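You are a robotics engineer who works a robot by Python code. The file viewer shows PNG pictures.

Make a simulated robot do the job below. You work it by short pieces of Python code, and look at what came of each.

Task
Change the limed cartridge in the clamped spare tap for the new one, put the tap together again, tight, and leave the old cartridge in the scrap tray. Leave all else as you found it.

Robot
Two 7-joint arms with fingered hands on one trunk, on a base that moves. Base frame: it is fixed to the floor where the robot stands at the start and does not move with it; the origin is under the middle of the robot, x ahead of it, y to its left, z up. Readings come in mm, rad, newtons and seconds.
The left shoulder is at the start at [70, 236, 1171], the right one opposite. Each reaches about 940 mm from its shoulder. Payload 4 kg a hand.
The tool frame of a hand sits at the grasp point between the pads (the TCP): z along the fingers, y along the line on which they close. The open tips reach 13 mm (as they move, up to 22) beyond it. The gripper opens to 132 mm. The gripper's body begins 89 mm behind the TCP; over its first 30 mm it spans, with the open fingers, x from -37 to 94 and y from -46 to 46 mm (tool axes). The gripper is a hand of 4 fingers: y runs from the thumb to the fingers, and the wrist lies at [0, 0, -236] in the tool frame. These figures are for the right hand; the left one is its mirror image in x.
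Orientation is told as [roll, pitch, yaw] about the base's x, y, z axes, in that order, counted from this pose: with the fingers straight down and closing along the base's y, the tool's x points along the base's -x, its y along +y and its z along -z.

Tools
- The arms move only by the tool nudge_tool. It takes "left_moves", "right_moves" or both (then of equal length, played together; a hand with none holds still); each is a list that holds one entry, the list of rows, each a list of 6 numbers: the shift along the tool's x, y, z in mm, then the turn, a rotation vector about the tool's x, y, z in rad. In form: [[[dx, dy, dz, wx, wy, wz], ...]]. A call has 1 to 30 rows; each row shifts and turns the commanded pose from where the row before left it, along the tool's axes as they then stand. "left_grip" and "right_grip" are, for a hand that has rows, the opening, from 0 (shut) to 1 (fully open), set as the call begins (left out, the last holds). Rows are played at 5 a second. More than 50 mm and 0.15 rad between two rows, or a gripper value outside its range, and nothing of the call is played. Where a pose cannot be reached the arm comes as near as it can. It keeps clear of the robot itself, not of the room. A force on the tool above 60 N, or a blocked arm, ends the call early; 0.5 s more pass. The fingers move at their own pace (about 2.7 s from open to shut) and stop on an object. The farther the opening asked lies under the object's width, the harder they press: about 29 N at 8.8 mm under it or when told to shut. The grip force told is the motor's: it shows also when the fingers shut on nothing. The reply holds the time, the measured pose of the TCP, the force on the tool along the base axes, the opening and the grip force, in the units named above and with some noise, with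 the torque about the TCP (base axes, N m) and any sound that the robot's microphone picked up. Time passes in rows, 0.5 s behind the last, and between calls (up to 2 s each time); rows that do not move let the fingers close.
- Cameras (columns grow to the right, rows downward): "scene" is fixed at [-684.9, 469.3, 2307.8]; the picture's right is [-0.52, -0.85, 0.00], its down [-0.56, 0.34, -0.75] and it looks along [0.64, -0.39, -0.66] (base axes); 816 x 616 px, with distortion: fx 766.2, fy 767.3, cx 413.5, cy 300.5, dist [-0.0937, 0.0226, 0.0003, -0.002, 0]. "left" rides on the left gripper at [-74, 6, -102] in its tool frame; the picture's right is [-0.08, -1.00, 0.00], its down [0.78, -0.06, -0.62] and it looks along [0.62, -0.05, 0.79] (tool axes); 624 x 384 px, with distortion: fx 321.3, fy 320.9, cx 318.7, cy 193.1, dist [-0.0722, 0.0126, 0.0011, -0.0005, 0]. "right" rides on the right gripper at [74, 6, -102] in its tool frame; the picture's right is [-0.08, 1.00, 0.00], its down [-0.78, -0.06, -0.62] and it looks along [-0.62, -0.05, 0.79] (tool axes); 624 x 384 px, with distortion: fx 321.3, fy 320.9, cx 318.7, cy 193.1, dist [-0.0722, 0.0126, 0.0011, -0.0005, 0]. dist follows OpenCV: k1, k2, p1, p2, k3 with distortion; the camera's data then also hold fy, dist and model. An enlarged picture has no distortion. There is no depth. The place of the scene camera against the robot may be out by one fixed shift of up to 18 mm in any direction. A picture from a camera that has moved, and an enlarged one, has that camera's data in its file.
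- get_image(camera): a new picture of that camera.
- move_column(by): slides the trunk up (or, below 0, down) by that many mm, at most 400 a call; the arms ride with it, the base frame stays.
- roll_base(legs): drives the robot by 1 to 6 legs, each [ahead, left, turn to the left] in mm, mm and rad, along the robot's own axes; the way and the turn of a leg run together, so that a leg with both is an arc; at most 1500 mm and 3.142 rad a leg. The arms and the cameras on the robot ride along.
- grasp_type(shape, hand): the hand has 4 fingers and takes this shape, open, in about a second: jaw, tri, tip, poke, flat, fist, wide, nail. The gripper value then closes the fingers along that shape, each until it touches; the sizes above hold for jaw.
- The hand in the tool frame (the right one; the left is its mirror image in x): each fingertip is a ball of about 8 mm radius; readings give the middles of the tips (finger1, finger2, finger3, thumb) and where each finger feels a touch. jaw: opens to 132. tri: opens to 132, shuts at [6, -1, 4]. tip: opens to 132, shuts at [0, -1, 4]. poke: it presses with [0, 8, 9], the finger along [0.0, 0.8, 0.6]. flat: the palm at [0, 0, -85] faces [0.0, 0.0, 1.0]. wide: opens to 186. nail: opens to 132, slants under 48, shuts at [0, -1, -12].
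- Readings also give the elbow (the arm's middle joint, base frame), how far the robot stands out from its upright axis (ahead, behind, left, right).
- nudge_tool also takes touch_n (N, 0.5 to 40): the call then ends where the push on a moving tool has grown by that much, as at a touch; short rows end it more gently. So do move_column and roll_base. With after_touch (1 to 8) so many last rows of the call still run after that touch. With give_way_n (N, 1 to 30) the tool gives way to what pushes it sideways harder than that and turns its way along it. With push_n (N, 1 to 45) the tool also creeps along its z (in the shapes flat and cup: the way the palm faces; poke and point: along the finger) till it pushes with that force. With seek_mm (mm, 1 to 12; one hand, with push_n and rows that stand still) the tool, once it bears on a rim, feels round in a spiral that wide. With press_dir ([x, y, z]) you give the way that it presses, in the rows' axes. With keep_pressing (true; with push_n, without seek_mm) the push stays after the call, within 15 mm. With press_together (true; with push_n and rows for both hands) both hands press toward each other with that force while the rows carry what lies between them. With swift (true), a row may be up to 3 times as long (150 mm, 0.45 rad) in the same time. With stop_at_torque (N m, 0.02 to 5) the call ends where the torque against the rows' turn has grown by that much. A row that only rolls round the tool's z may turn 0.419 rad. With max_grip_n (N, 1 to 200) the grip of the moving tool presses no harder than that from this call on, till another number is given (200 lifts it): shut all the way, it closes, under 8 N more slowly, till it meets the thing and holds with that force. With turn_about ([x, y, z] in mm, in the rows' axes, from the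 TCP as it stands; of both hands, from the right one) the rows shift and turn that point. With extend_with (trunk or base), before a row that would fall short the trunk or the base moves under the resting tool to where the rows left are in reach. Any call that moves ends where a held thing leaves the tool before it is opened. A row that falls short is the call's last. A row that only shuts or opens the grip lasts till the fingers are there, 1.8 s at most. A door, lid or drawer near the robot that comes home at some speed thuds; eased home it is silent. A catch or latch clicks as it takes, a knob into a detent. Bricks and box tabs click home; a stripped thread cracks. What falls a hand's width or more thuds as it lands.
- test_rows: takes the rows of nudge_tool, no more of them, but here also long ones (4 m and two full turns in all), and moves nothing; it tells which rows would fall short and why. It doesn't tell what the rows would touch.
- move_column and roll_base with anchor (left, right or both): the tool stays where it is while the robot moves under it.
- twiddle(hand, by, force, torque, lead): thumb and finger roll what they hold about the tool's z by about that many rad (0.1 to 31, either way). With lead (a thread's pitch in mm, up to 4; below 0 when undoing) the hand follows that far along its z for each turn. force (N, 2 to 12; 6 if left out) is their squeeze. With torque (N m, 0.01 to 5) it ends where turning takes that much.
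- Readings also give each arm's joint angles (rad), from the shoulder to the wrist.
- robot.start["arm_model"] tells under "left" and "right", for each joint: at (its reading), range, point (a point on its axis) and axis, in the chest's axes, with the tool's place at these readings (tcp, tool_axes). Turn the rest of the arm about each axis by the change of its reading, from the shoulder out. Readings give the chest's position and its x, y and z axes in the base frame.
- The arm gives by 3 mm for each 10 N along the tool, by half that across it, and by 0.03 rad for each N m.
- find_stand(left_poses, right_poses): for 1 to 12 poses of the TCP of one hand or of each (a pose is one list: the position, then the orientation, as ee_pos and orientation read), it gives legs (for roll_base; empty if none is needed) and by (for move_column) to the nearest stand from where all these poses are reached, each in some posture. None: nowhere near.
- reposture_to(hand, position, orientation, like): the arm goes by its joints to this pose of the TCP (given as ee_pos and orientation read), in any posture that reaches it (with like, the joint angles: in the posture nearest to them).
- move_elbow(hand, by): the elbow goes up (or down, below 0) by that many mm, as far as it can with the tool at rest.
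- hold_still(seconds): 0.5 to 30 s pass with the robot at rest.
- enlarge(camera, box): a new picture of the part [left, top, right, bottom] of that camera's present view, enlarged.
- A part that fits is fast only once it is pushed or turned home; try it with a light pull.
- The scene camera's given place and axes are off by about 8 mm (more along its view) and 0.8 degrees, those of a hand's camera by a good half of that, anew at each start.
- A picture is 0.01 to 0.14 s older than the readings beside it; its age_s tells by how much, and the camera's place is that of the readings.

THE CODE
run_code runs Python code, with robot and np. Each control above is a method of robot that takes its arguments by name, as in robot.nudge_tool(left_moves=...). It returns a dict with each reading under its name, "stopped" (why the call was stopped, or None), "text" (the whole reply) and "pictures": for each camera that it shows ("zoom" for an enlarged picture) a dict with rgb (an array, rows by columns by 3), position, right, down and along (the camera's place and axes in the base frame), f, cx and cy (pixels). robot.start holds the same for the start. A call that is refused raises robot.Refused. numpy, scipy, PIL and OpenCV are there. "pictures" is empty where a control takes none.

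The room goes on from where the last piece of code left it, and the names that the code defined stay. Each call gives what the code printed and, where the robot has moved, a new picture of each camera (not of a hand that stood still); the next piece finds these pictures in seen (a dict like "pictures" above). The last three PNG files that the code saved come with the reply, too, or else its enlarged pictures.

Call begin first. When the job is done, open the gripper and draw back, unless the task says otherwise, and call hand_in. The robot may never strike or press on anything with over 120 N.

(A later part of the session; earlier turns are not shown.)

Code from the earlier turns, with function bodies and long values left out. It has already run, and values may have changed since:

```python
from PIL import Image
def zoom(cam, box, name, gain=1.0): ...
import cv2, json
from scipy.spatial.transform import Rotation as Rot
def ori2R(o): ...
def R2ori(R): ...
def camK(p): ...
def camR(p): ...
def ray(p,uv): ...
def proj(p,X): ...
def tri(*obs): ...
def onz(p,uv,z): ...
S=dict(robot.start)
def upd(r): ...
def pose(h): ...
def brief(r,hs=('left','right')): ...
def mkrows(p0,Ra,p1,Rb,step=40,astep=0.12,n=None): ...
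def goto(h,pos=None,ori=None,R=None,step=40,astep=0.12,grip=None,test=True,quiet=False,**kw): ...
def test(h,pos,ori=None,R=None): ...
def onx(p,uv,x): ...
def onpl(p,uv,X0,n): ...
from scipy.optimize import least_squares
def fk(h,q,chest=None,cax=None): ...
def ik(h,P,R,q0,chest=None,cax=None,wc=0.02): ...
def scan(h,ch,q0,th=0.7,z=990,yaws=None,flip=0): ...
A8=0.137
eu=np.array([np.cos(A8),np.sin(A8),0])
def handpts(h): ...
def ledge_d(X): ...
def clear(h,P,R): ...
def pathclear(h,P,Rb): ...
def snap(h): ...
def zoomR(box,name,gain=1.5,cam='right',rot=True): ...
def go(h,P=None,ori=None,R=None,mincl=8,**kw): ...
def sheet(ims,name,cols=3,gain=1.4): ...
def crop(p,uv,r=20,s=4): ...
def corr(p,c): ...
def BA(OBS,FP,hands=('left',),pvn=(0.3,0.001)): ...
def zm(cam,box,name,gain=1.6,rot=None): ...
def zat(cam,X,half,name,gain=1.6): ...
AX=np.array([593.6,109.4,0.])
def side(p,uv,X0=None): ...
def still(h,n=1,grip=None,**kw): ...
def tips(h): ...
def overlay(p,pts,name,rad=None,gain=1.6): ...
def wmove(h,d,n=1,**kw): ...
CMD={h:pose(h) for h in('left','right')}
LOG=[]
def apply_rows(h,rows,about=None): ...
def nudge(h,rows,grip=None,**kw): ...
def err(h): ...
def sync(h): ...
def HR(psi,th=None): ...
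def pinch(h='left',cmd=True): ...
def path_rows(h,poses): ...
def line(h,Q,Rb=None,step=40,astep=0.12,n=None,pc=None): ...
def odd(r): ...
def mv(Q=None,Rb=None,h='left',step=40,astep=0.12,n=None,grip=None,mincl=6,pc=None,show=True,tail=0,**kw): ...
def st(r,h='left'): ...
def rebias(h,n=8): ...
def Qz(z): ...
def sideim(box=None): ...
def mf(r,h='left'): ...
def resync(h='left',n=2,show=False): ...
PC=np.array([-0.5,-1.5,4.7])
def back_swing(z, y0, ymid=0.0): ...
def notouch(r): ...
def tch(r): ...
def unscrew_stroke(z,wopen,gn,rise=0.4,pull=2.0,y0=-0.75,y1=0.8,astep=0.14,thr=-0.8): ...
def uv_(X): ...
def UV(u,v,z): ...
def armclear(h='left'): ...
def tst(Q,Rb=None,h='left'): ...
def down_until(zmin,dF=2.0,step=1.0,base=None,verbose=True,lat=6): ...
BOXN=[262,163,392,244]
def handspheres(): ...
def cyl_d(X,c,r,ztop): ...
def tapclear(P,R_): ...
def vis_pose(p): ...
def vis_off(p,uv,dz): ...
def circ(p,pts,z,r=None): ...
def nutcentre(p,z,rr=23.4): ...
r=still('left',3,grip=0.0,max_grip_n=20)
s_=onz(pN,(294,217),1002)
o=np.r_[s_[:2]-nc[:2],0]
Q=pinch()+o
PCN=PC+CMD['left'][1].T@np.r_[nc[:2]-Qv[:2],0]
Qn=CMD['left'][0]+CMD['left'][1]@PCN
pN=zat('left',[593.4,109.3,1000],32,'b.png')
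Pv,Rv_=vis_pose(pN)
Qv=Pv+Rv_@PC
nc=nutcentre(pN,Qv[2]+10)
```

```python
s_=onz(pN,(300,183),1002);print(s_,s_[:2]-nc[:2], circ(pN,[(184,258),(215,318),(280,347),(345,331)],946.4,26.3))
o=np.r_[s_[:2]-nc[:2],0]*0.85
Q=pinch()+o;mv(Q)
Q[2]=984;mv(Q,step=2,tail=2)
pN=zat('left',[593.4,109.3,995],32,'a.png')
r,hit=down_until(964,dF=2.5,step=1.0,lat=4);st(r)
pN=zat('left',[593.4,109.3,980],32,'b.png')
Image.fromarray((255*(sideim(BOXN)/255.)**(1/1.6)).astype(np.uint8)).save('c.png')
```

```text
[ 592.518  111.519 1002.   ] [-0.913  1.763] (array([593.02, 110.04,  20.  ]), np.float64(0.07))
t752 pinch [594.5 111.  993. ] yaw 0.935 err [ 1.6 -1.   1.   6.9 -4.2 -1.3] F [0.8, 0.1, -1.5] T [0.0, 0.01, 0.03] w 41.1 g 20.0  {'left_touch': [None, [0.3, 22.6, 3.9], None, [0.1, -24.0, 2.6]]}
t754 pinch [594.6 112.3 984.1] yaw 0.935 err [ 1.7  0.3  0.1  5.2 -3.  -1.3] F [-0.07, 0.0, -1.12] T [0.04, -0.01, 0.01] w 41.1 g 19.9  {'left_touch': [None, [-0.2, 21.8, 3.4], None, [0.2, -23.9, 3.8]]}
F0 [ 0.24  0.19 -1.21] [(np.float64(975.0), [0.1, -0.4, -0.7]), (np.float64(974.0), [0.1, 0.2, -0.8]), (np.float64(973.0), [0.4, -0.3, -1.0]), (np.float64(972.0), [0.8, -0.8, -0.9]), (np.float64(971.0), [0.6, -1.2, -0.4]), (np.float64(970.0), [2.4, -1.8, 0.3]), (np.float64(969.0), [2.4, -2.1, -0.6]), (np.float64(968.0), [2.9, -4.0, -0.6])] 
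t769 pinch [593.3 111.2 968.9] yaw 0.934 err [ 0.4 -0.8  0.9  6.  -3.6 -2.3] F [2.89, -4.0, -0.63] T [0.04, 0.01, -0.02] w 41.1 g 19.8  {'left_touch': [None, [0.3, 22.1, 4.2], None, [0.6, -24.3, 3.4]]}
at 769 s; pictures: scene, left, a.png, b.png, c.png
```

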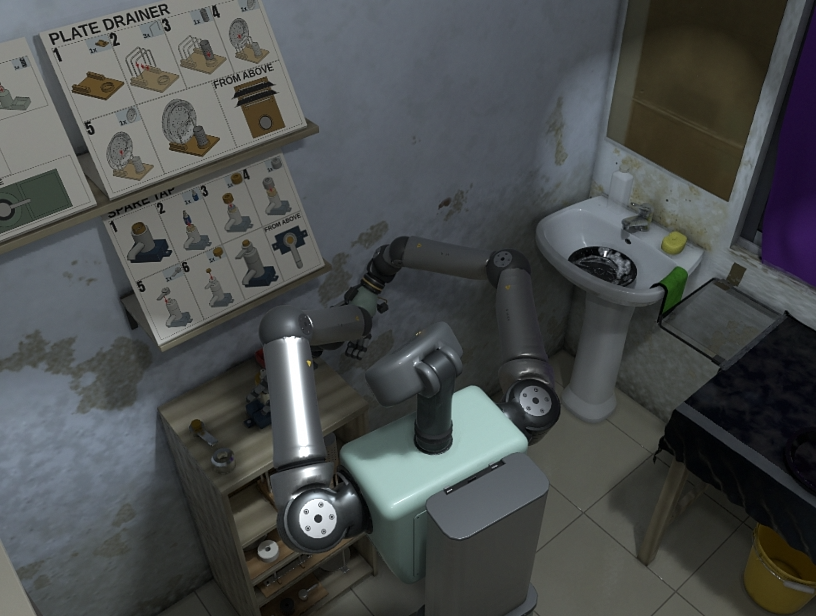

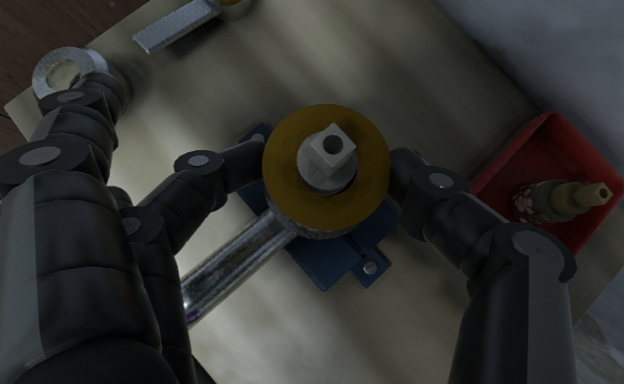

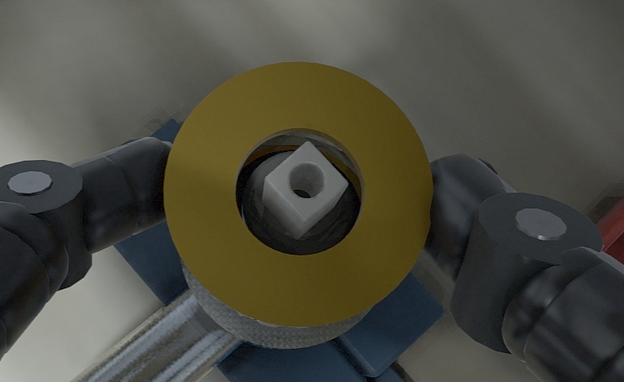

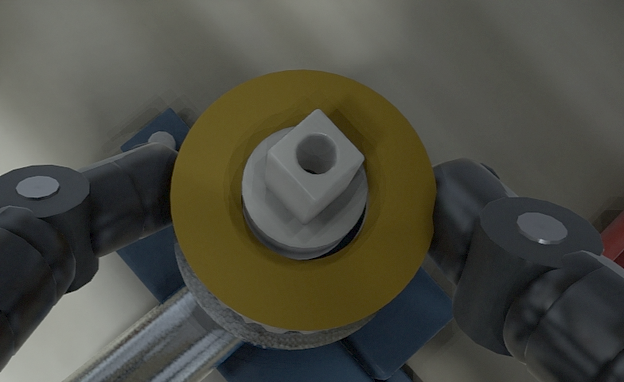

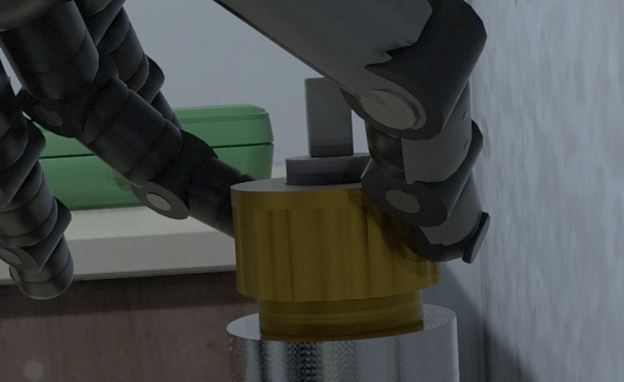

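```python
Q=pinch()+np.array([1.0,-1.4,0]);r=mv(Q,tail=3)
r,hit=down_until(962,dF=2.0,step=0.7,lat=6,base=[0,0,0]);st(r)
ims=[sideim(BOXN)]
Qn=CMD['left'][0]+CMD['left'][1]@PCN;print(Qn)
for y in (0.6,0.3,0.0,-0.4,-0.75):
    Qn[2]-=0.08
    r=mv(Qn,HR(A8+y),pc=PCN,astep=0.08,tail=2)
    if abs(r['left_ft_torque'][2])>0.2 or np.linalg.norm(mf(r))>10:break
ims.append(sideim(BOXN));sheet(ims,'a.png',cols=2,gain=1.6)
```

```text
t770 pinch [593.3 111.  968.8] yaw 0.935 err [-0.6  0.4  0.8  6.9 -4.2 -1.3] F [2.13, -1.54, 1.1] T [0.0, 0.0, -0.02] w 41.1 g 20.0  {'left_touch': [None, [0.4, 22.3, 3.7], None, [0.2, -23.8, 2.7]]}
F0 [0. 0. 0.] [(np.float64(967.3), [1.2, -2.4, 0.9]), (np.float64(966.6), [1.4, -2.2, 1.7]), (np.float64(965.9), [2.0, -1.2, 3.3])] 
t774 pinch [593.6 110.9 968.5] yaw 0.936 err [-0.3  0.3  2.6  8.5 -5.4 -0.3] F [2.0, -1.24, 3.33] T [0.05, 0.04, 0.0] w 41.0 g 20.5  {'left_touch': [None, [0.3, 22.1, 3.3], None, [0.3, -24.4, 3.0]]}
[592.303 109.815 965.9  ]
t775 pinch [594.8 109.5 966.9] yaw 0.737 err [ 0.7 -0.8  1.1  8.8 -5.5  2.9] F [0.73, -1.49, 3.41] T [0.04, 0.03, 0.07] w 41.0 g 19.8  {'left_touch': [None, [-0.8, 21.3, 5.2], None, [-0.3, -24.1, 3.6]]}
t776 pinch [594.7 108.8 966.7] yaw 0.434 err [ 0.6 -1.   0.9  3.4 -3.9 -1.6] F [2.22, -3.01, 3.75] T [0.04, 0.01, 0.06] w 41.4 g 20.6  {'left_touch': [None, [-0.4, 21.7, 5.3], None, [-0.3, -24.1, 2.4]]}
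t778 pinch [594.3 108.1 966.7] yaw 0.131 err [ 0.3 -1.1  1.   4.6 -8.5 -2.4] F [2.29, -4.01, 3.56] T [0.03, -0.04, 0.04] w 41.4 g 20.2  {'left_touch': [None, [-0.2, 21.4, 4.7], None, [0.1, -24.6, 3.2]]}
t779 pinch [593.9 107.1 966.3] yaw -0.262 err [  0.3  -1.5   0.7  -1.3 -10.    2.4] F [1.85, -4.62, 5.4] T [0.0, 0.0, 0.04] w 41.4 g 19.5  {'left_touch': [None, [0.1, 21.5, 5.5], None, [0.1, -24.4, 3.1]]}
t780 pinch [594.1 107.8 966.9] yaw -0.613 err [ 0.9 -0.4  1.4 -0.6 -6.9  3.6] F [0.78, -4.47, 3.53] T [0.02, -0.03, 0.02] w 41.4 g 19.7  {'left_touch': [None, [0.0, 22.0, 5.7], None, [0.3, -24.0, 3.4]]}
at 781 s; pictures: scene, left, a.png
```

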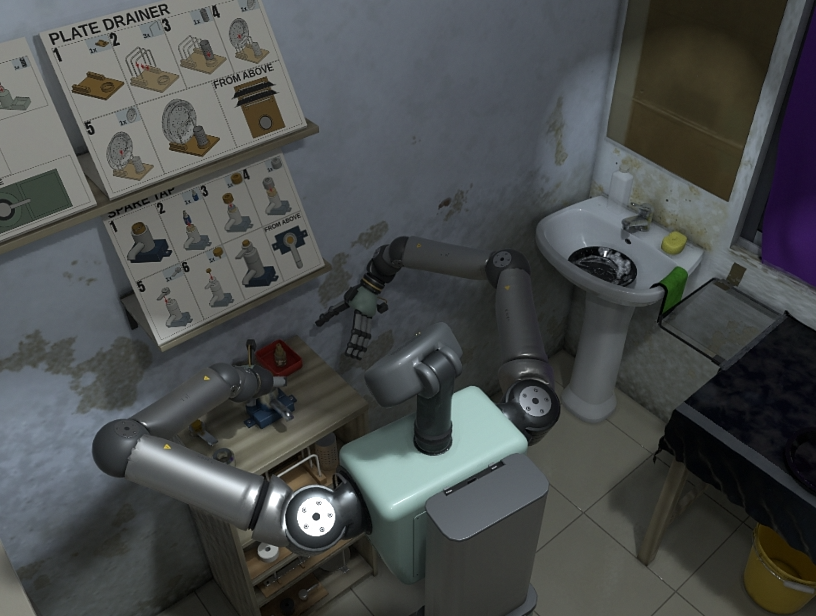

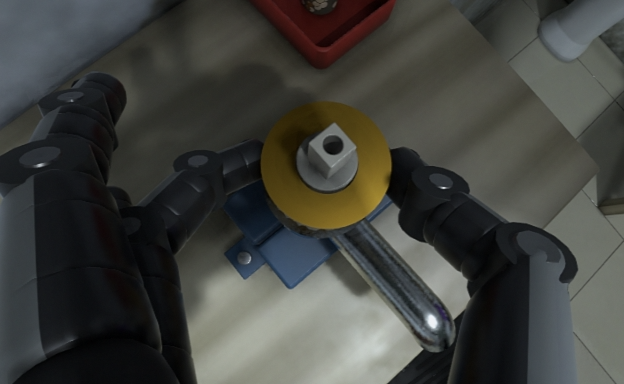

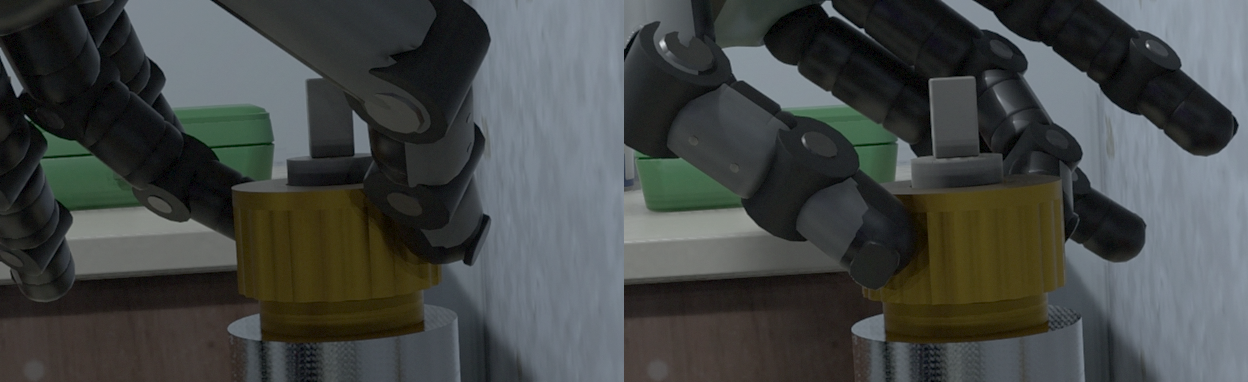

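```python
def screw_stroke(z,wopen,gn,drop=0.4,push=1.0,y0=0.8,y1=-0.75,tq=0.15,chunks=3,astep=0.13):
    e=back_swing(z,y0)
    r0=still('left',3,grip=0.0,max_grip_n=gn)
    T=[];tight=False
    for k in range(1,chunks+1):
        y=y0+(y1-y0)*k/chunks
        r1=mv(Qz(z-push-drop*k/chunks),HR(A8+y),astep=astep,tail=2 if k==chunks else 0,show=False,stop_at_torque=tq)
        T.append(r1['left_ft_torque'][2])
        if r1['stopped'] or notouch(r1) or T[-1]>tq: tight=True;break
    print('w',r0['left_width'],'touch',tch(r0),'F1',mf(r1),'Tz',T,r1['stopped'] or '',notouch(r1) or '')
    if tight: return True
    still('left',1,grip=wopen/132)
    return False
still('left',1,grip=58/132)
AXC=np.array([593.1,109.4]);z=966.5;NN=1;ims=[]
for i in range(6):
    t=screw_stroke(z,58,18);ims.append(sideim(BOXN));z-=0.38;NN+=1
    if t:break
sheet(ims[-6:],'a.png',cols=3,gain=1.6)
```

```text
w 41.5 touch [[-0.1, 21.3, 5.4], [0.8, -24.5, 3.3]] F1 [ 2.26 -6.55  0.13] Tz [0.01, 0.06, 0.02]  
w 41.6 touch [[0.0, 23.1, 4.9], [-0.3, -23.1, 3.5]] F1 [-1.64 -4.82  1.  ] Tz [0.05, 0.02, 0.01]  
w 40.7 touch [[-0.5, 22.9, 4.5], [0.4, -23.4, 2.6]] F1 [-0.19 -5.35  1.53] Tz [0.05, 0.06, 0.03]  
w 40.5 touch [[-0.3, 21.3, 4.9], [0.0, -24.8, 3.0]] F1 [ 2.95 -4.91  0.16] Tz [0.04, 0.06, 0.06]  
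w 40.9 touch [[-0.2, 22.1, 4.6], [-1.1, -23.9, 2.7]] F1 [ 0.99 -4.45  1.89] Tz [0.01, 0.02, 0.02]  
w 41.7 touch [[-0.1, 21.6, 5.1], [-0.1, -25.0, 3.0]] F1 [ 3.11 -4.91 -0.07] Tz [0.02, 0.07, 0.05]
at 864 s; pictures: scene, left, a.png
```

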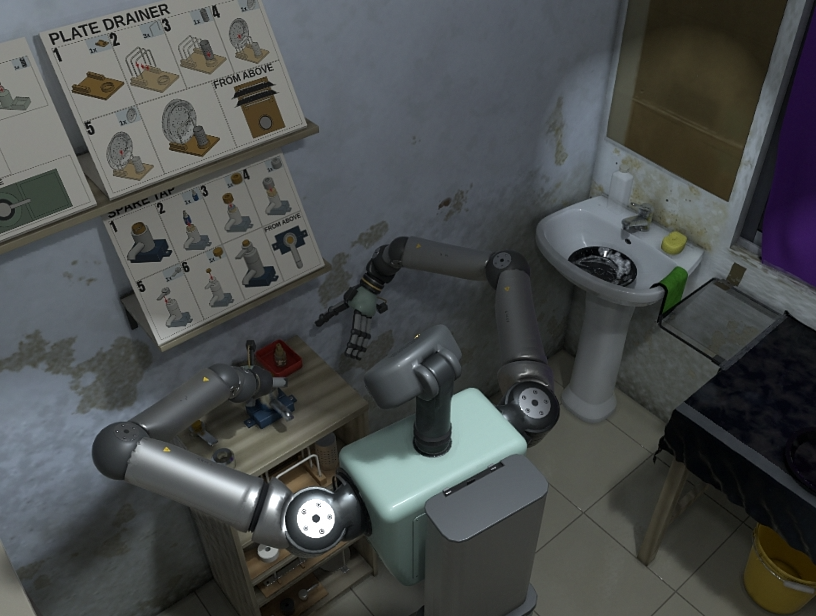

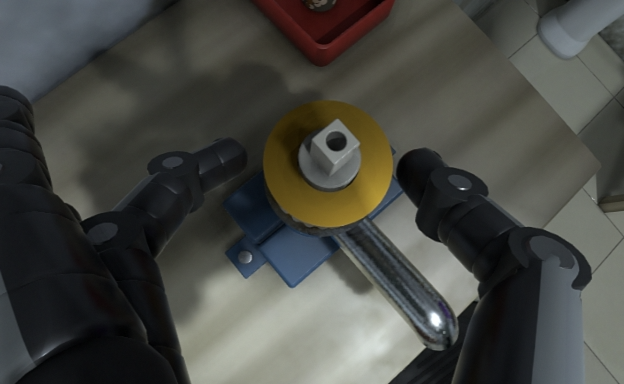

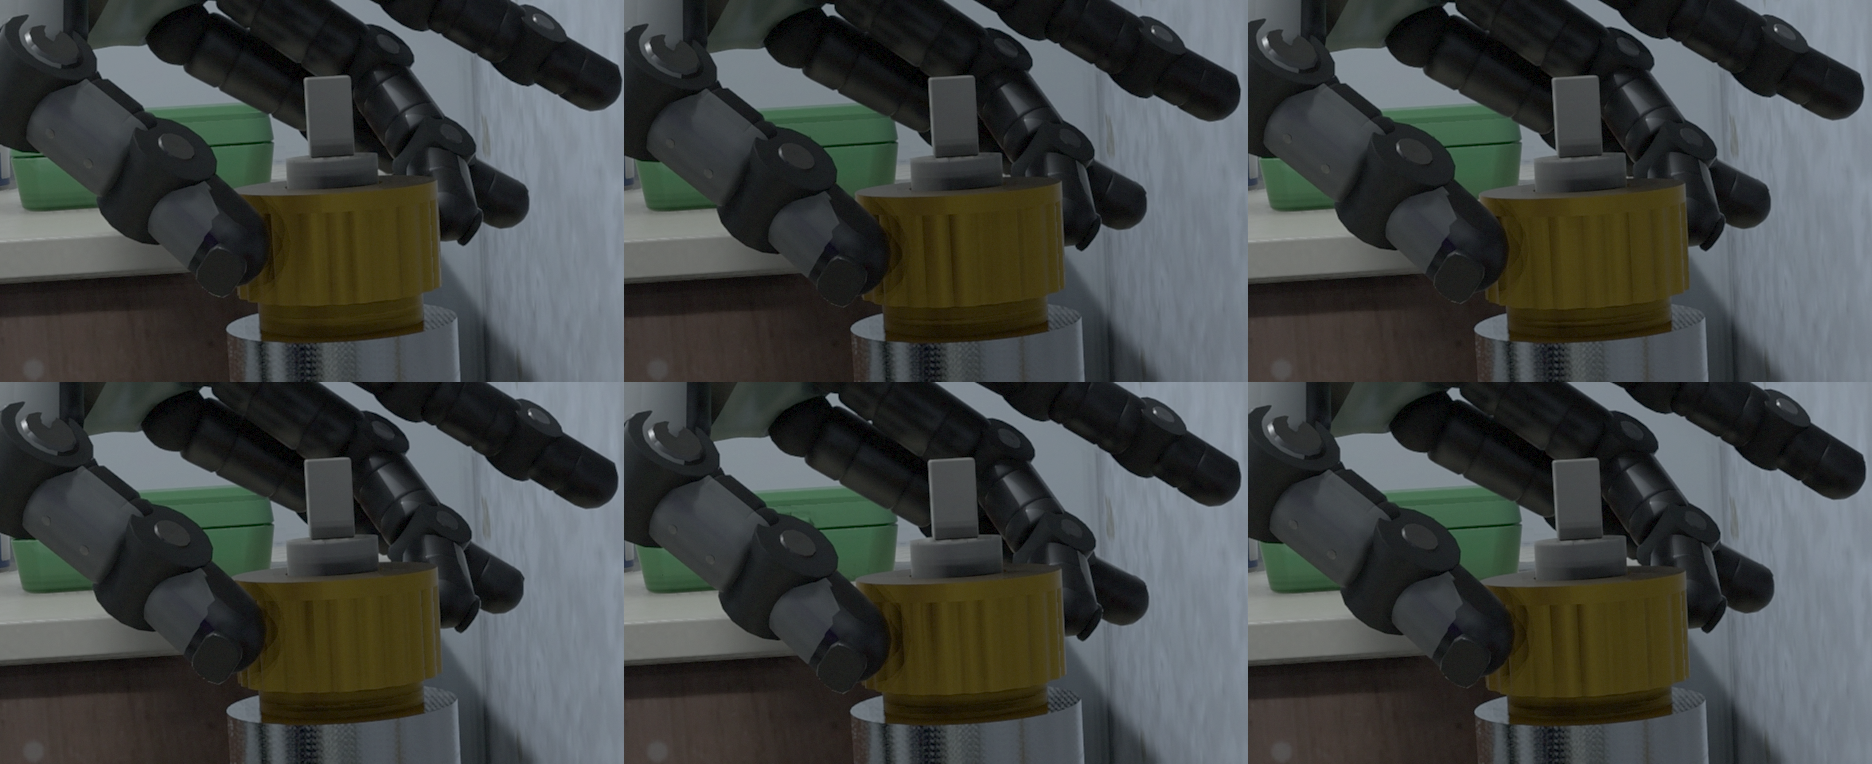

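```python
AXC=np.array([592.4,108.5]);ims=[]
for i in range(8):
    t=screw_stroke(z,58,22,chunks=4,astep=0.1);ims.append(sideim(BOXN));z-=0.38;NN+=1
    if t:break
print(NN,z,S['left_orientation'],S['left_ft_torque'],err('left'))
sheet(ims[-3:],'a.png',cols=3,gain=1.6)
```

```text
w 41.0 touch [[0.0, 22.5, 4.8], [-0.1, -24.6, 2.5]] F1 [ 0.2  -4.97 -0.15] Tz [0.01, 0.02, 0.03, 0.07]  
w 40.9 touch [[0.9, 23.2, 5.6], [0.3, -23.2, 3.3]] F1 [ 1.31 -3.38  0.24] Tz [0.03, 0.02, 0.0, 0.01]  
w 40.9 touch [[0.4, 22.0, 5.1], [0.0, -25.0, 2.4]] F1 [ 0.35 -3.63  0.72] Tz [0.01, 0.09, 0.03, 0.05]  
w 41.1 touch [[0.1, 22.2, 4.8], [-0.2, -23.6, 3.1]] F1 [ 0.73 -4.27 -0.24] Tz [0.04, 0.0, 0.0, 0.05]  
w 40.8 touch [[-0.4, 21.8, 5.0], [0.6, -24.3, 2.8]] F1 [ 1.67 -3.43  0.71] Tz [0.0, 0.03, 0.08, 0.09]  
t945 pinch [594.6 109.4 962.8] yaw 0.717 err [  2.4   0.3   1.6   2.9  -2.8 168.2] F [0.4, -0.4, -0.4] T [-0.01, -0.02, 0.07] w 40.3 g 21.9 stopped in row 3 (left hand): the torque grew by the amount asked; the commanded pose is now the measured one {'left_touch': [None, [0.4, 22.5, 5.2], None, [0.1, -23.9, 2.6]], 'stopped in row 3 (left hand)': 'the torque grew by the amount asked; the commanded pose is now the measured one'}
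w 41.0 touch [[0.4, 22.0, 4.9], [0.1, -23.7, 2.4]] F1 [ 0.4 -0.4 -0.4] Tz [0.07] stopped in row 3 (left hand): the torque grew by the amount asked; the commanded pose is now the measured one {'stopped in row 3 (left hand)': 'the torque grew by the amount asked; the commanded pose is now the measured one'}
13 961.94 [0.001, -0.804, 0.717] [-0.01, -0.02, 0.07] [  2.4   0.3   1.6   2.9  -2.8 168.2]
at 945 s; pictures: scene, left, a.png
```

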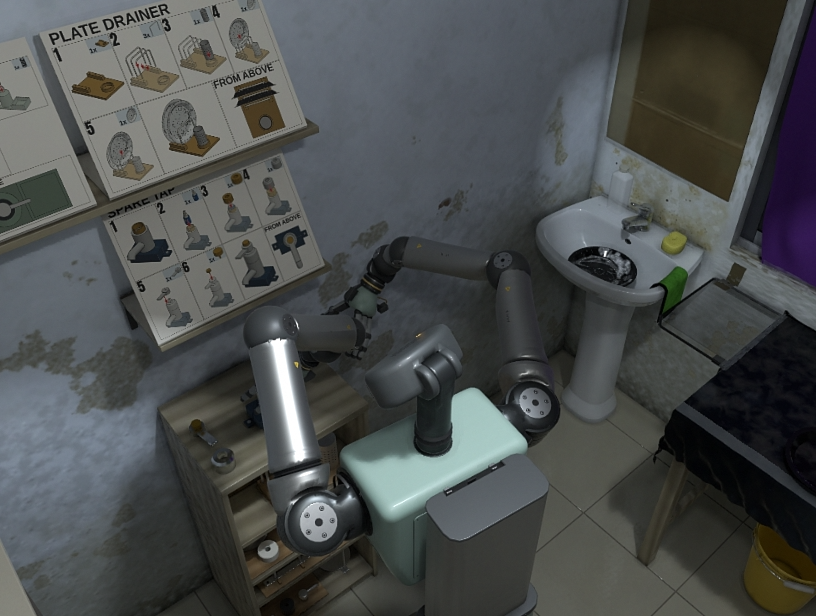

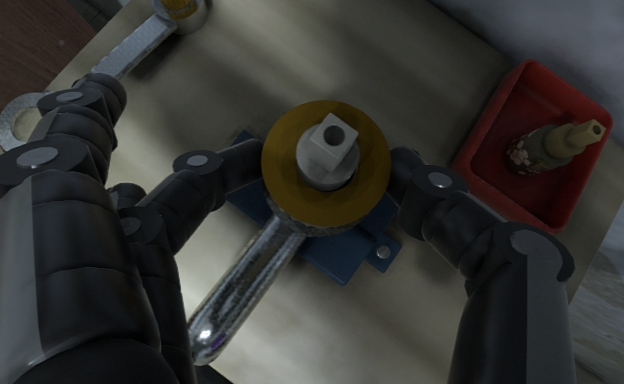

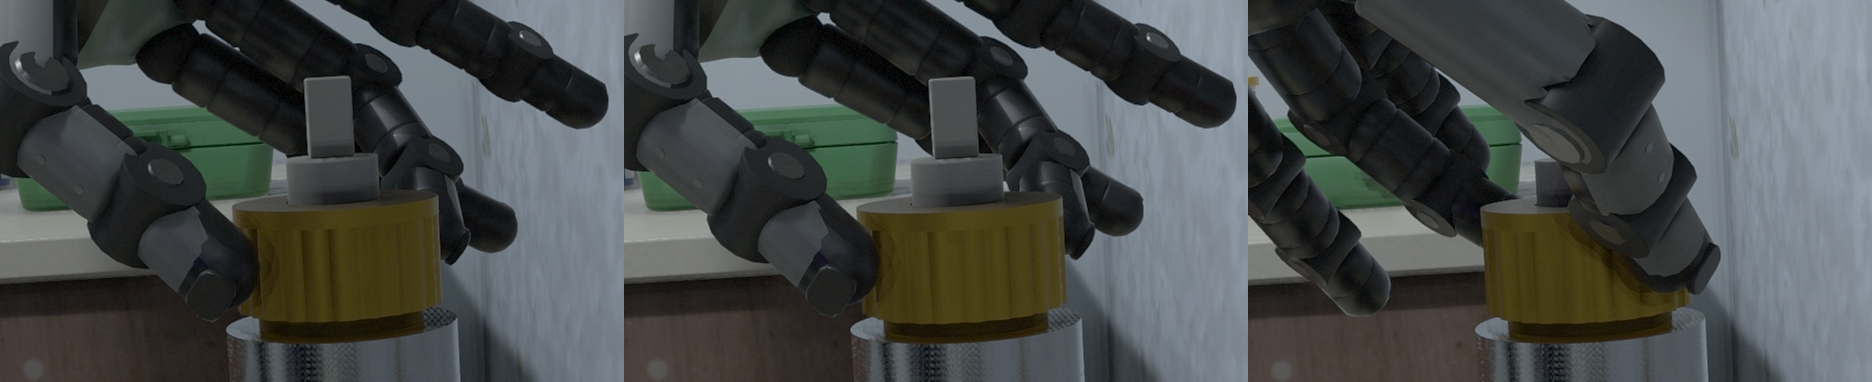

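```python
sync('left');LOG.clear()
r=still('left',2,grip=0.0,max_grip_n=200)
def tz(n=3):
    T=[S['left_ft_torque']]
    for i in range(n-1):T.append(upd(robot.hold_still(seconds=0.5))['left_ft_torque'])
    return np.mean(T,0)
def tighten(limit,ymin,step=0.05,box=None):
    Q=pinch().copy();R_=CMD['left'][1].copy();ims=[]
    while R2ori(R_)[2]-step>ymin:
        R_=Rot.from_rotvec([0,0,-step]).as_matrix()@R_
        r=mv(Q,R_,n=2,tail=2,show=False);T=tz()
        # torque about the tap's axis
        F=mf(r);d=pose('left')[0]-np.r_[AX[:2],0];Ta=T[2]+d[0]*F[1]/1000-d[1]*F[0]/1000
        print('yaw %.3f cmd %.3f Tz %.3f (axis %.3f)'%(S['left_orientation'][2],R2ori(R_)[2],T[2],Ta),F,tch(r),notouch(r) or '')
        if box:ims.append(sideim(box))
        if Ta>limit or notouch(r):break
    return ims
ims=tighten(0.33,A8-0.7,box=BOXN)
sheet(ims[-6:],'a.png',cols=3,gain=1.6)
```

```text
yaw 0.677 cmd 0.667 Tz 0.243 (axis 0.246) [ 1.75 -0.37  0.19] [[-0.4, 23.2, 5.1], [0.0, -24.0, 2.7]] 
yaw 0.619 cmd 0.617 Tz 0.273 (axis 0.280) [ 3.53 -1.12  0.26] [[0.6, 22.5, 5.2], [-0.2, -23.9, 2.3]] 
yaw 0.577 cmd 0.567 Tz 0.290 (axis 0.300) [ 3.24 -1.93 -0.26] [[-0.1, 22.2, 5.1], [0.3, -23.9, 2.8]] 
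yaw 0.527 cmd 0.517 Tz 0.293 (axis 0.302) [ 3.27 -1.62  0.06] [[0.7, 22.1, 4.9], [-0.4, -24.2, 3.1]] 
yaw 0.478 cmd 0.467 Tz 0.307 (axis 0.318) [ 2.06 -2.87 -0.41] [[0.0, 21.6, 5.0], [-0.5, -24.3, 2.6]] 
yaw 0.430 cmd 0.417 Tz 0.360 (axis 0.369) [ 3.71 -1.69 -0.22] [[-0.5, 21.9, 5.6], [0.4, -24.2, 3.1]]
at 957 s; pictures: scene, left, a.png
```

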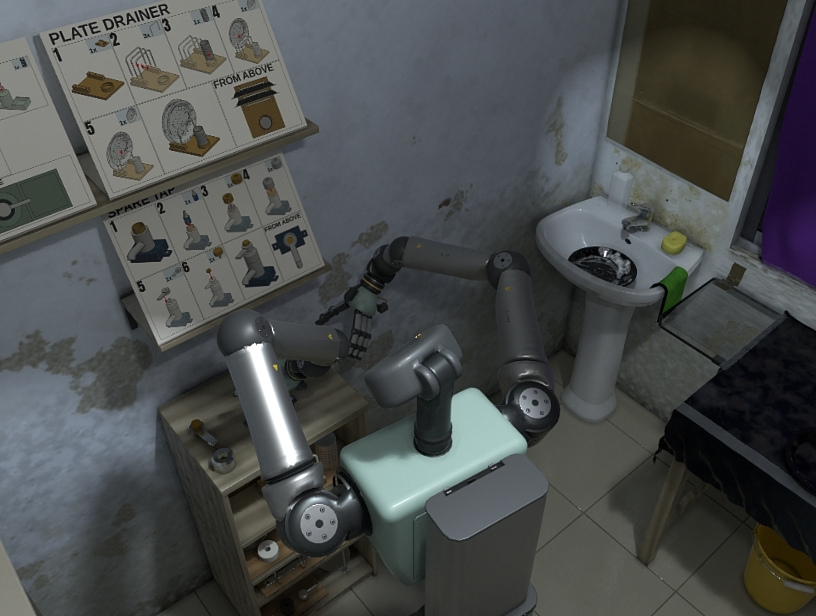

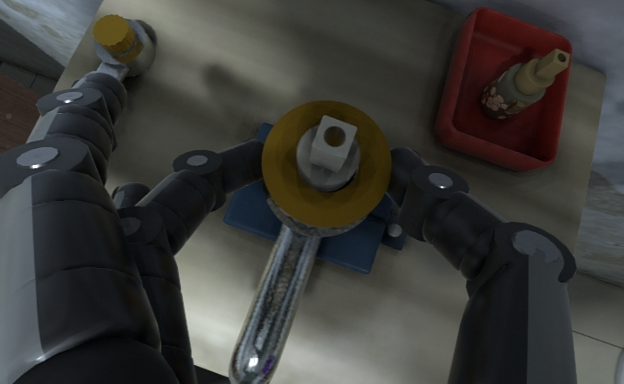

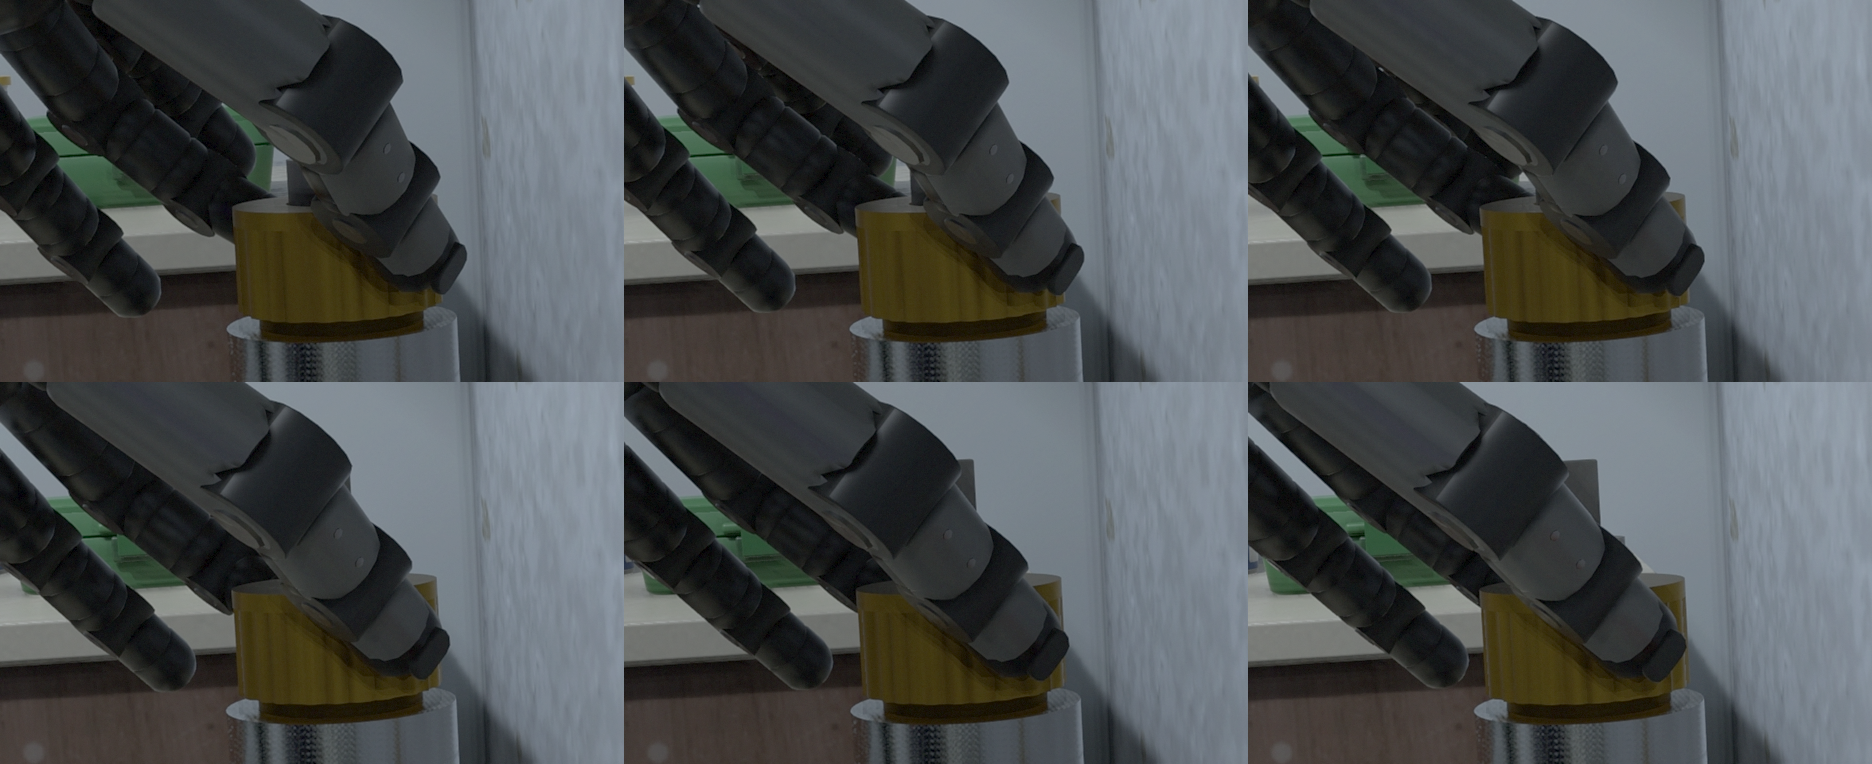

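```python
ims=tighten(0.52,A8-0.7,box=BOXN)
crops=[im[200:345,225:460] for im in ims]
sheet([cv2.resize(c,None,fx=2,fy=2) for c in crops[-9:]],'a.png',cols=3,gain=1.8)
```

```text
yaw 0.379 cmd 0.367 Tz 0.390 (axis 0.405) [ 3.91 -2.45  0.04] [[0.7, 22.4, 5.3], [-0.4, -24.5, 3.1]] 
yaw 0.329 cmd 0.317 Tz 0.407 (axis 0.421) [ 4.02 -2.39 -0.1 ] [[0.0, 22.6, 4.7], [-0.1, -25.3, 2.8]] 
yaw 0.278 cmd 0.267 Tz 0.417 (axis 0.430) [ 3.55 -2.29 -0.2 ] [[-0.8, 21.0, 4.6], [0.9, -24.3, 2.5]] 
yaw 0.235 cmd 0.217 Tz 0.463 (axis 0.477) [ 3.68 -2.5  -0.17] [[0.4, 22.3, 5.2], [0.8, -24.8, 2.0]] 
yaw 0.184 cmd 0.167 Tz 0.460 (axis 0.472) [ 3.61 -2.25  0.17] [[-0.2, 21.7, 5.0], [0.7, -24.7, 2.4]] 
yaw 0.128 cmd 0.117 Tz 0.283 (axis 0.291) [ 4.17 -2.78  0.12] [[1.0, 22.1, 4.2], [1.2, -24.3, 2.0]] 
yaw 0.085 cmd 0.067 Tz 0.437 (axis 0.440) [ 8.36 -4.49 -0.15] [[0.8, 22.3, 4.4], [1.6, -25.3, 2.2]] 
yaw 0.043 cmd 0.017 Tz 0.477 (axis 0.477) [ 9.05 -3.94 -0.56] [[0.1, 22.1, 4.8], [1.0, -25.0, 3.3]] 
yaw -0.017 cmd -0.033 Tz 0.467 (axis 0.469) [ 8.51 -3.49 -0.14] [[-0.2, 22.5, 4.4], [0.0, -24.8, 3.2]] 
yaw -0.072 cmd -0.083 Tz 0.327 (axis 0.340) [ 4.65 -4.55  0.44] [[0.2, 21.9, 3.5], [0.8, -24.3, 3.0]] 
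yaw -0.114 cmd -0.133 Tz 0.453 (axis 0.469) [ 3.73 -4.64 -0.37] [[0.1, 22.3, 3.7], [0.3, -25.8, 2.7]] 
yaw -0.165 cmd -0.183 Tz 0.503 (axis 0.519) [ 2.69 -4.31  0.6 ] [[-0.8, 22.3, 3.4], [-0.4, -24.4, 3.4]] 
yaw -0.210 cmd -0.233 Tz 0.540 (axis 0.549) [ 3.54 -2.8   0.04] [[0.1, 22.0, 3.8], [0.0, -24.0, 2.1]]
at 982 s; pictures: scene, left, a.png
```

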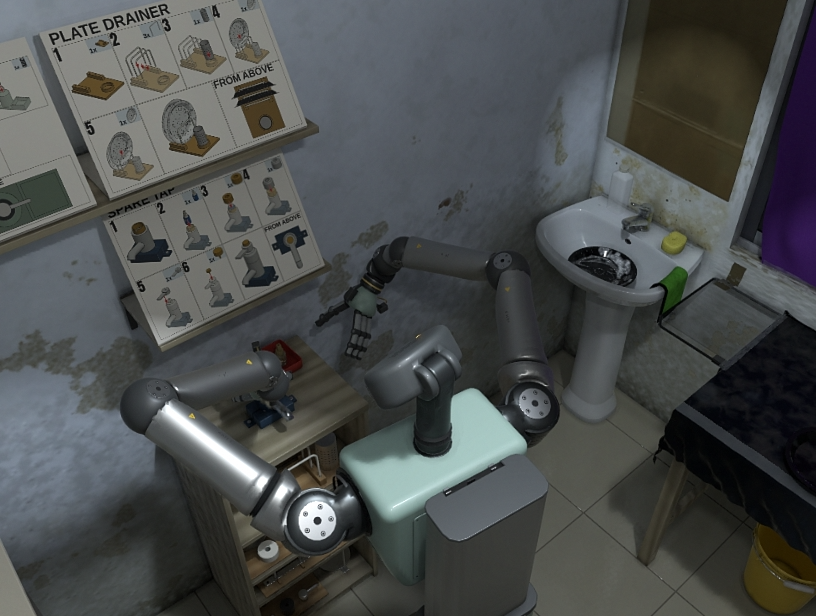

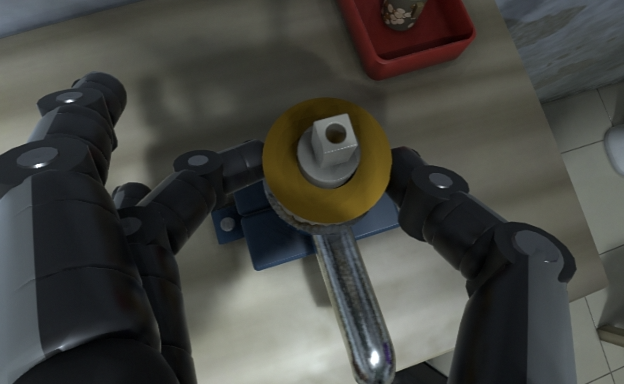

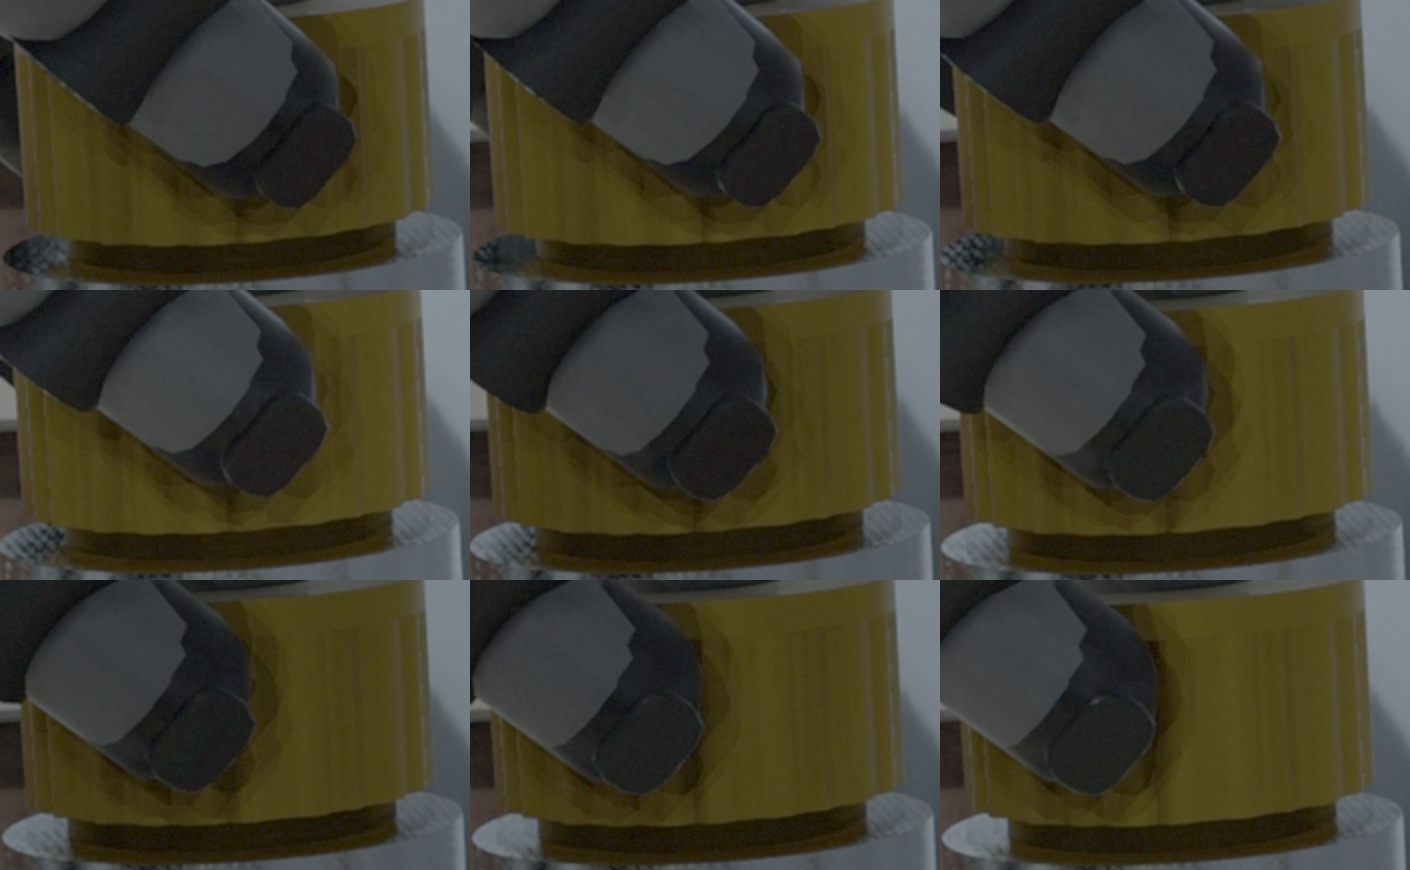

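```python
print(S['text'][:900])
r=still('left',2,grip=66/132);st(r);resync('left',1)
mv(Qz(990),step=10,show=False);mv(Qz(1020),HR(A8,0.85),step=15)
Image.fromarray((255*(sideim(BOXN)/255.)**(1/1.6)).astype(np.uint8)).save('a.png')
pStem=zat('left',[593.4,109.3,990],30,'c.png')
mv(UV(-10,100,1020),HR(A8,0.85),step=25,grip=68/132,show=False)
mv(UV(-40,150,975),HR(A8,0.88),step=25,show=False)
mv(UV(-70,172,915),HR(A8,0.9),step=20);resync('left',3,True)
mv(UV(-75,172,895),HR(A8,0.9),step=12)
pN=zat('left',UV(-75,172,888),38,'b.png')
```

```text
t: 981.8
left_ee_pos: [589.0, 110.6, 965.8]
left_orientation: [-0.001, -0.808, -0.21]
left_force: [3.4, -3.3, 0.3]
left_mean force: [3.07, -3.04, -0.05]
left_ft_torque: [0.04, -0.02, 0.53]
left_width: 40.5
left_grasp_force: 28.9
left_shape: tip
left_fingertips: [[-23.0, 78.0, 3.6], [0.8, 25.8, 4.3], [23.1, 77.7, 3.4], [-1.0, -28.9, 2.6]]
left_touch: [-, [-0.4, 21.8, 3.4], -, [-1.0, -24.0, 2.6]]
left_joint angles: [2.162, 0.588, -2.19, 2.131, -0.827, -0.497, -1.929]
left_elbow: [301.6, 409.1, 1317.9]
right_ee_pos: [615.3, -101.9, 984.4]
right_orientation: [-0.009, -0.794, 1.719]
right_force: [0.3, -0.2, -0.7]
right_mean force: [-0.39, 0.04, 0.14]
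right_ft_torque: [0.02, 0.02, -0.01]
right_width: 131.9
right_grasp_force: 0.0
right_shape: jaw
right_fingertips: [[23.6, 73.7, 5.2], [0.0, 73.9, 5.6], [-23.3, 74.0, 5.0], [0.1, -75.7, 4.1]]
right_joint angles: [1.941, 0.576, -2.138, 1.274, -0.59
t984 pinch [592.7 108.6 962.9] yaw -0.198 err [-2.  -0.9  0.1 -1.1 -1.8 34.3] F [-0.34, -1.01, -0.02] T [0.02, -0.01, -0.04] w 64.9 g 0.0  
t987 pinch [ 591.8  108.3 1020.6] yaw 0.112 err [ -0.6  -0.1   0.6  -6.3  -2.8 -32.5] F [0.0, 0.1, 0.6] T [-0.02, 0.02, -0.02] w 65.0 g 0.1  
t991 pinch [504.8 273.7 913.9] yaw 0.103 err [  4.1   3.6  -1.1   0.7  -0.9 -33.2] F [0.3, -0.2, -0.2] T [0.03, -0.01, 0.0] w 67.4 g 0.0  
bias [ 3.9  2.8 -1.2] [ -1.8   0.1 -33.7]
t992 pinch [498.8 270.8 895.9] yaw 0.136 err [ 2.9  1.3  0.9 -1.4  0.8 -2.6] F [0.0, -0.5, 0.7] T [-0.01, 0.01, 0.03] w 67.4 g 0.1
at 993 s; pictures: scene, left, a.png, c.png, b.png
```

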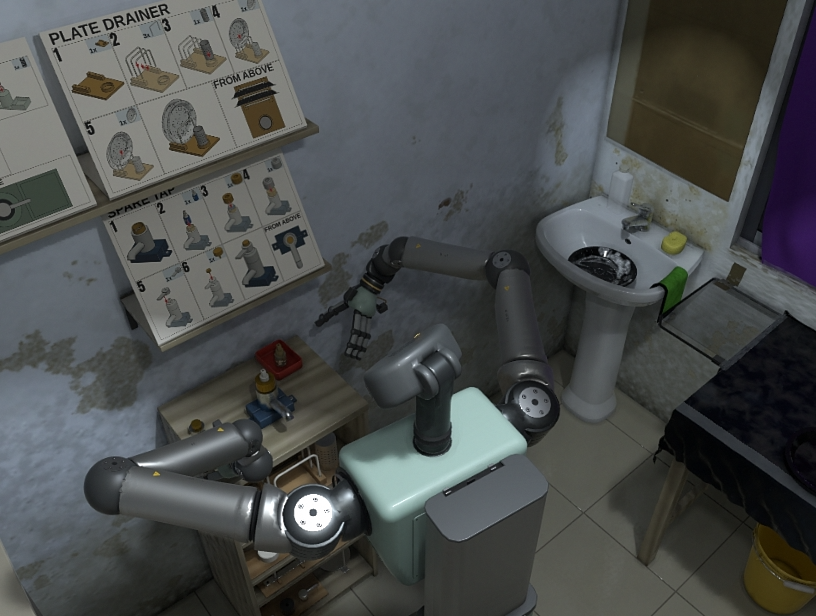

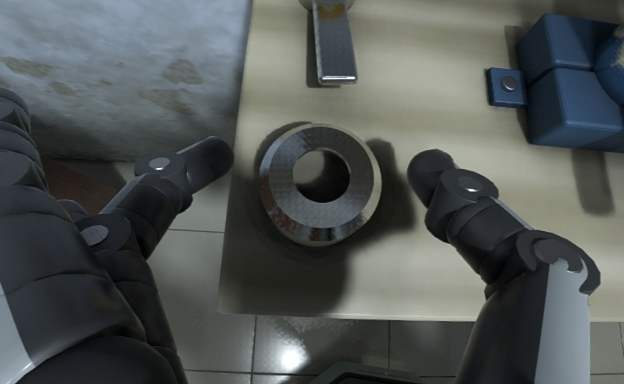

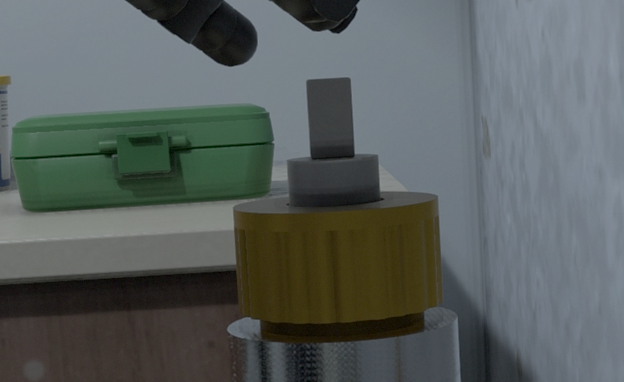

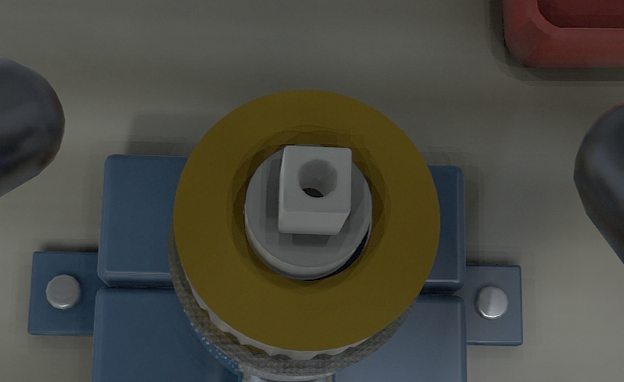

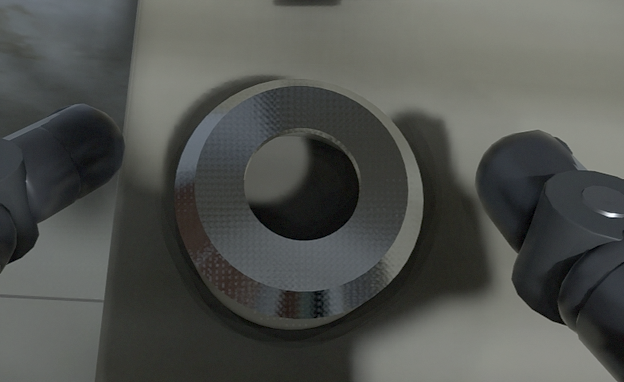

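```python
STEM=onz(pStem,(318,178),1002);ncs=nutcentre(pStem,974);print('stem',STEM,'nut',ncs)
Pv,Rv_=vis_pose(pN);Qv=Pv+Rv_@PC
cc=circ(pN,[(194,188),(301,86),(408,188),(301,291),(226,116),(377,260)],888.3);print(cc,Qv)
o=np.r_[cc[0][:2]-Qv[:2],0]+0.8*eu;print(o)
Q=pinch()+o;Q[2]=880;mv(Q,step=8,show=False);Q[2]=870;mv(Q,step=5,tail=2)
pN=zat('left',UV(-75,172,888),38,'a.png')
r=still('left',4,grip=0.0,max_grip_n=7)
r=still('left',3,grip=0.0,max_grip_n=20);st(r)
Q[2]=915;mv(Q+4*eu,step=10,show=False)
mv(UV(-45,155,975),step=20,show=False)
mv(UV(-15,100,1028),step=20,show=False)
mv(Qz(1028),step=20);resync('left',3,True)
mv(np.array([593.5,109.2,1025]),HR(A8,0.9),tail=2)
pN=zat('left',[593.4,109.3,1035],36,'b.png')
z1=zat('right',[593.4,109.3,995],50,'c.png')
```

```text
stem [ 592.849  108.95  1002.   ] nut [592.787 108.595  23.305]
(array([496.96, 271.55,  21.78]), np.float64(0.23)) [498.831 270.636 895.821]
[-1.078  1.023  0.   ]
t994 pinch [496.6 271.  871.3] yaw 0.136 err [ 1.8  0.5  1.3 -1.4  0.8 -2.6] F [-0.41, -0.13, -0.16] T [-0.03, 0.02, -0.02] w 67.4 g 0.0  
t998 pinch [496.6 270.9 871.4] yaw 0.136 err [ 1.8  0.4  1.4 -1.4  0.8 -2.6] F [0.22, -0.07, -0.03] T [0.0, -0.01, 0.02] w 46.9 g 20.0  {'left_touch': [None, [-0.1, 25.9, 5.2], None, [-0.3, -25.7, 2.8]]}
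t1005 pinch [ 593.1  110.  1027. ] yaw 0.136 err [ 0.7  1.5 -1.  -0.1  1.  -1. ] F [0.9, 0.3, -0.9] T [-0.01, 0.0, -0.01] w 46.9 g 20.2  {'left_touch': [None, [0.3, 25.6, 5.1], None, [0.2, -26.1, 3.3]]}
bias [0.8 1.3 0.6] [-1.   0.9 -2. ]
t1006 pinch [ 594.3  108.8 1024.7] yaw 0.136 err [ 0.8 -0.4 -0.3 -0.1  1.  -1. ] F [0.3, 0.25, -0.8] T [-0.02, 0.01, -0.02] w 46.9 g 20.0  {'left_touch': [None, [-0.4, 26.1, 4.8], None, [0.2, -25.7, 3.0]]}
at 1006 s; pictures: scene, left, a.png, b.png, c.png
```

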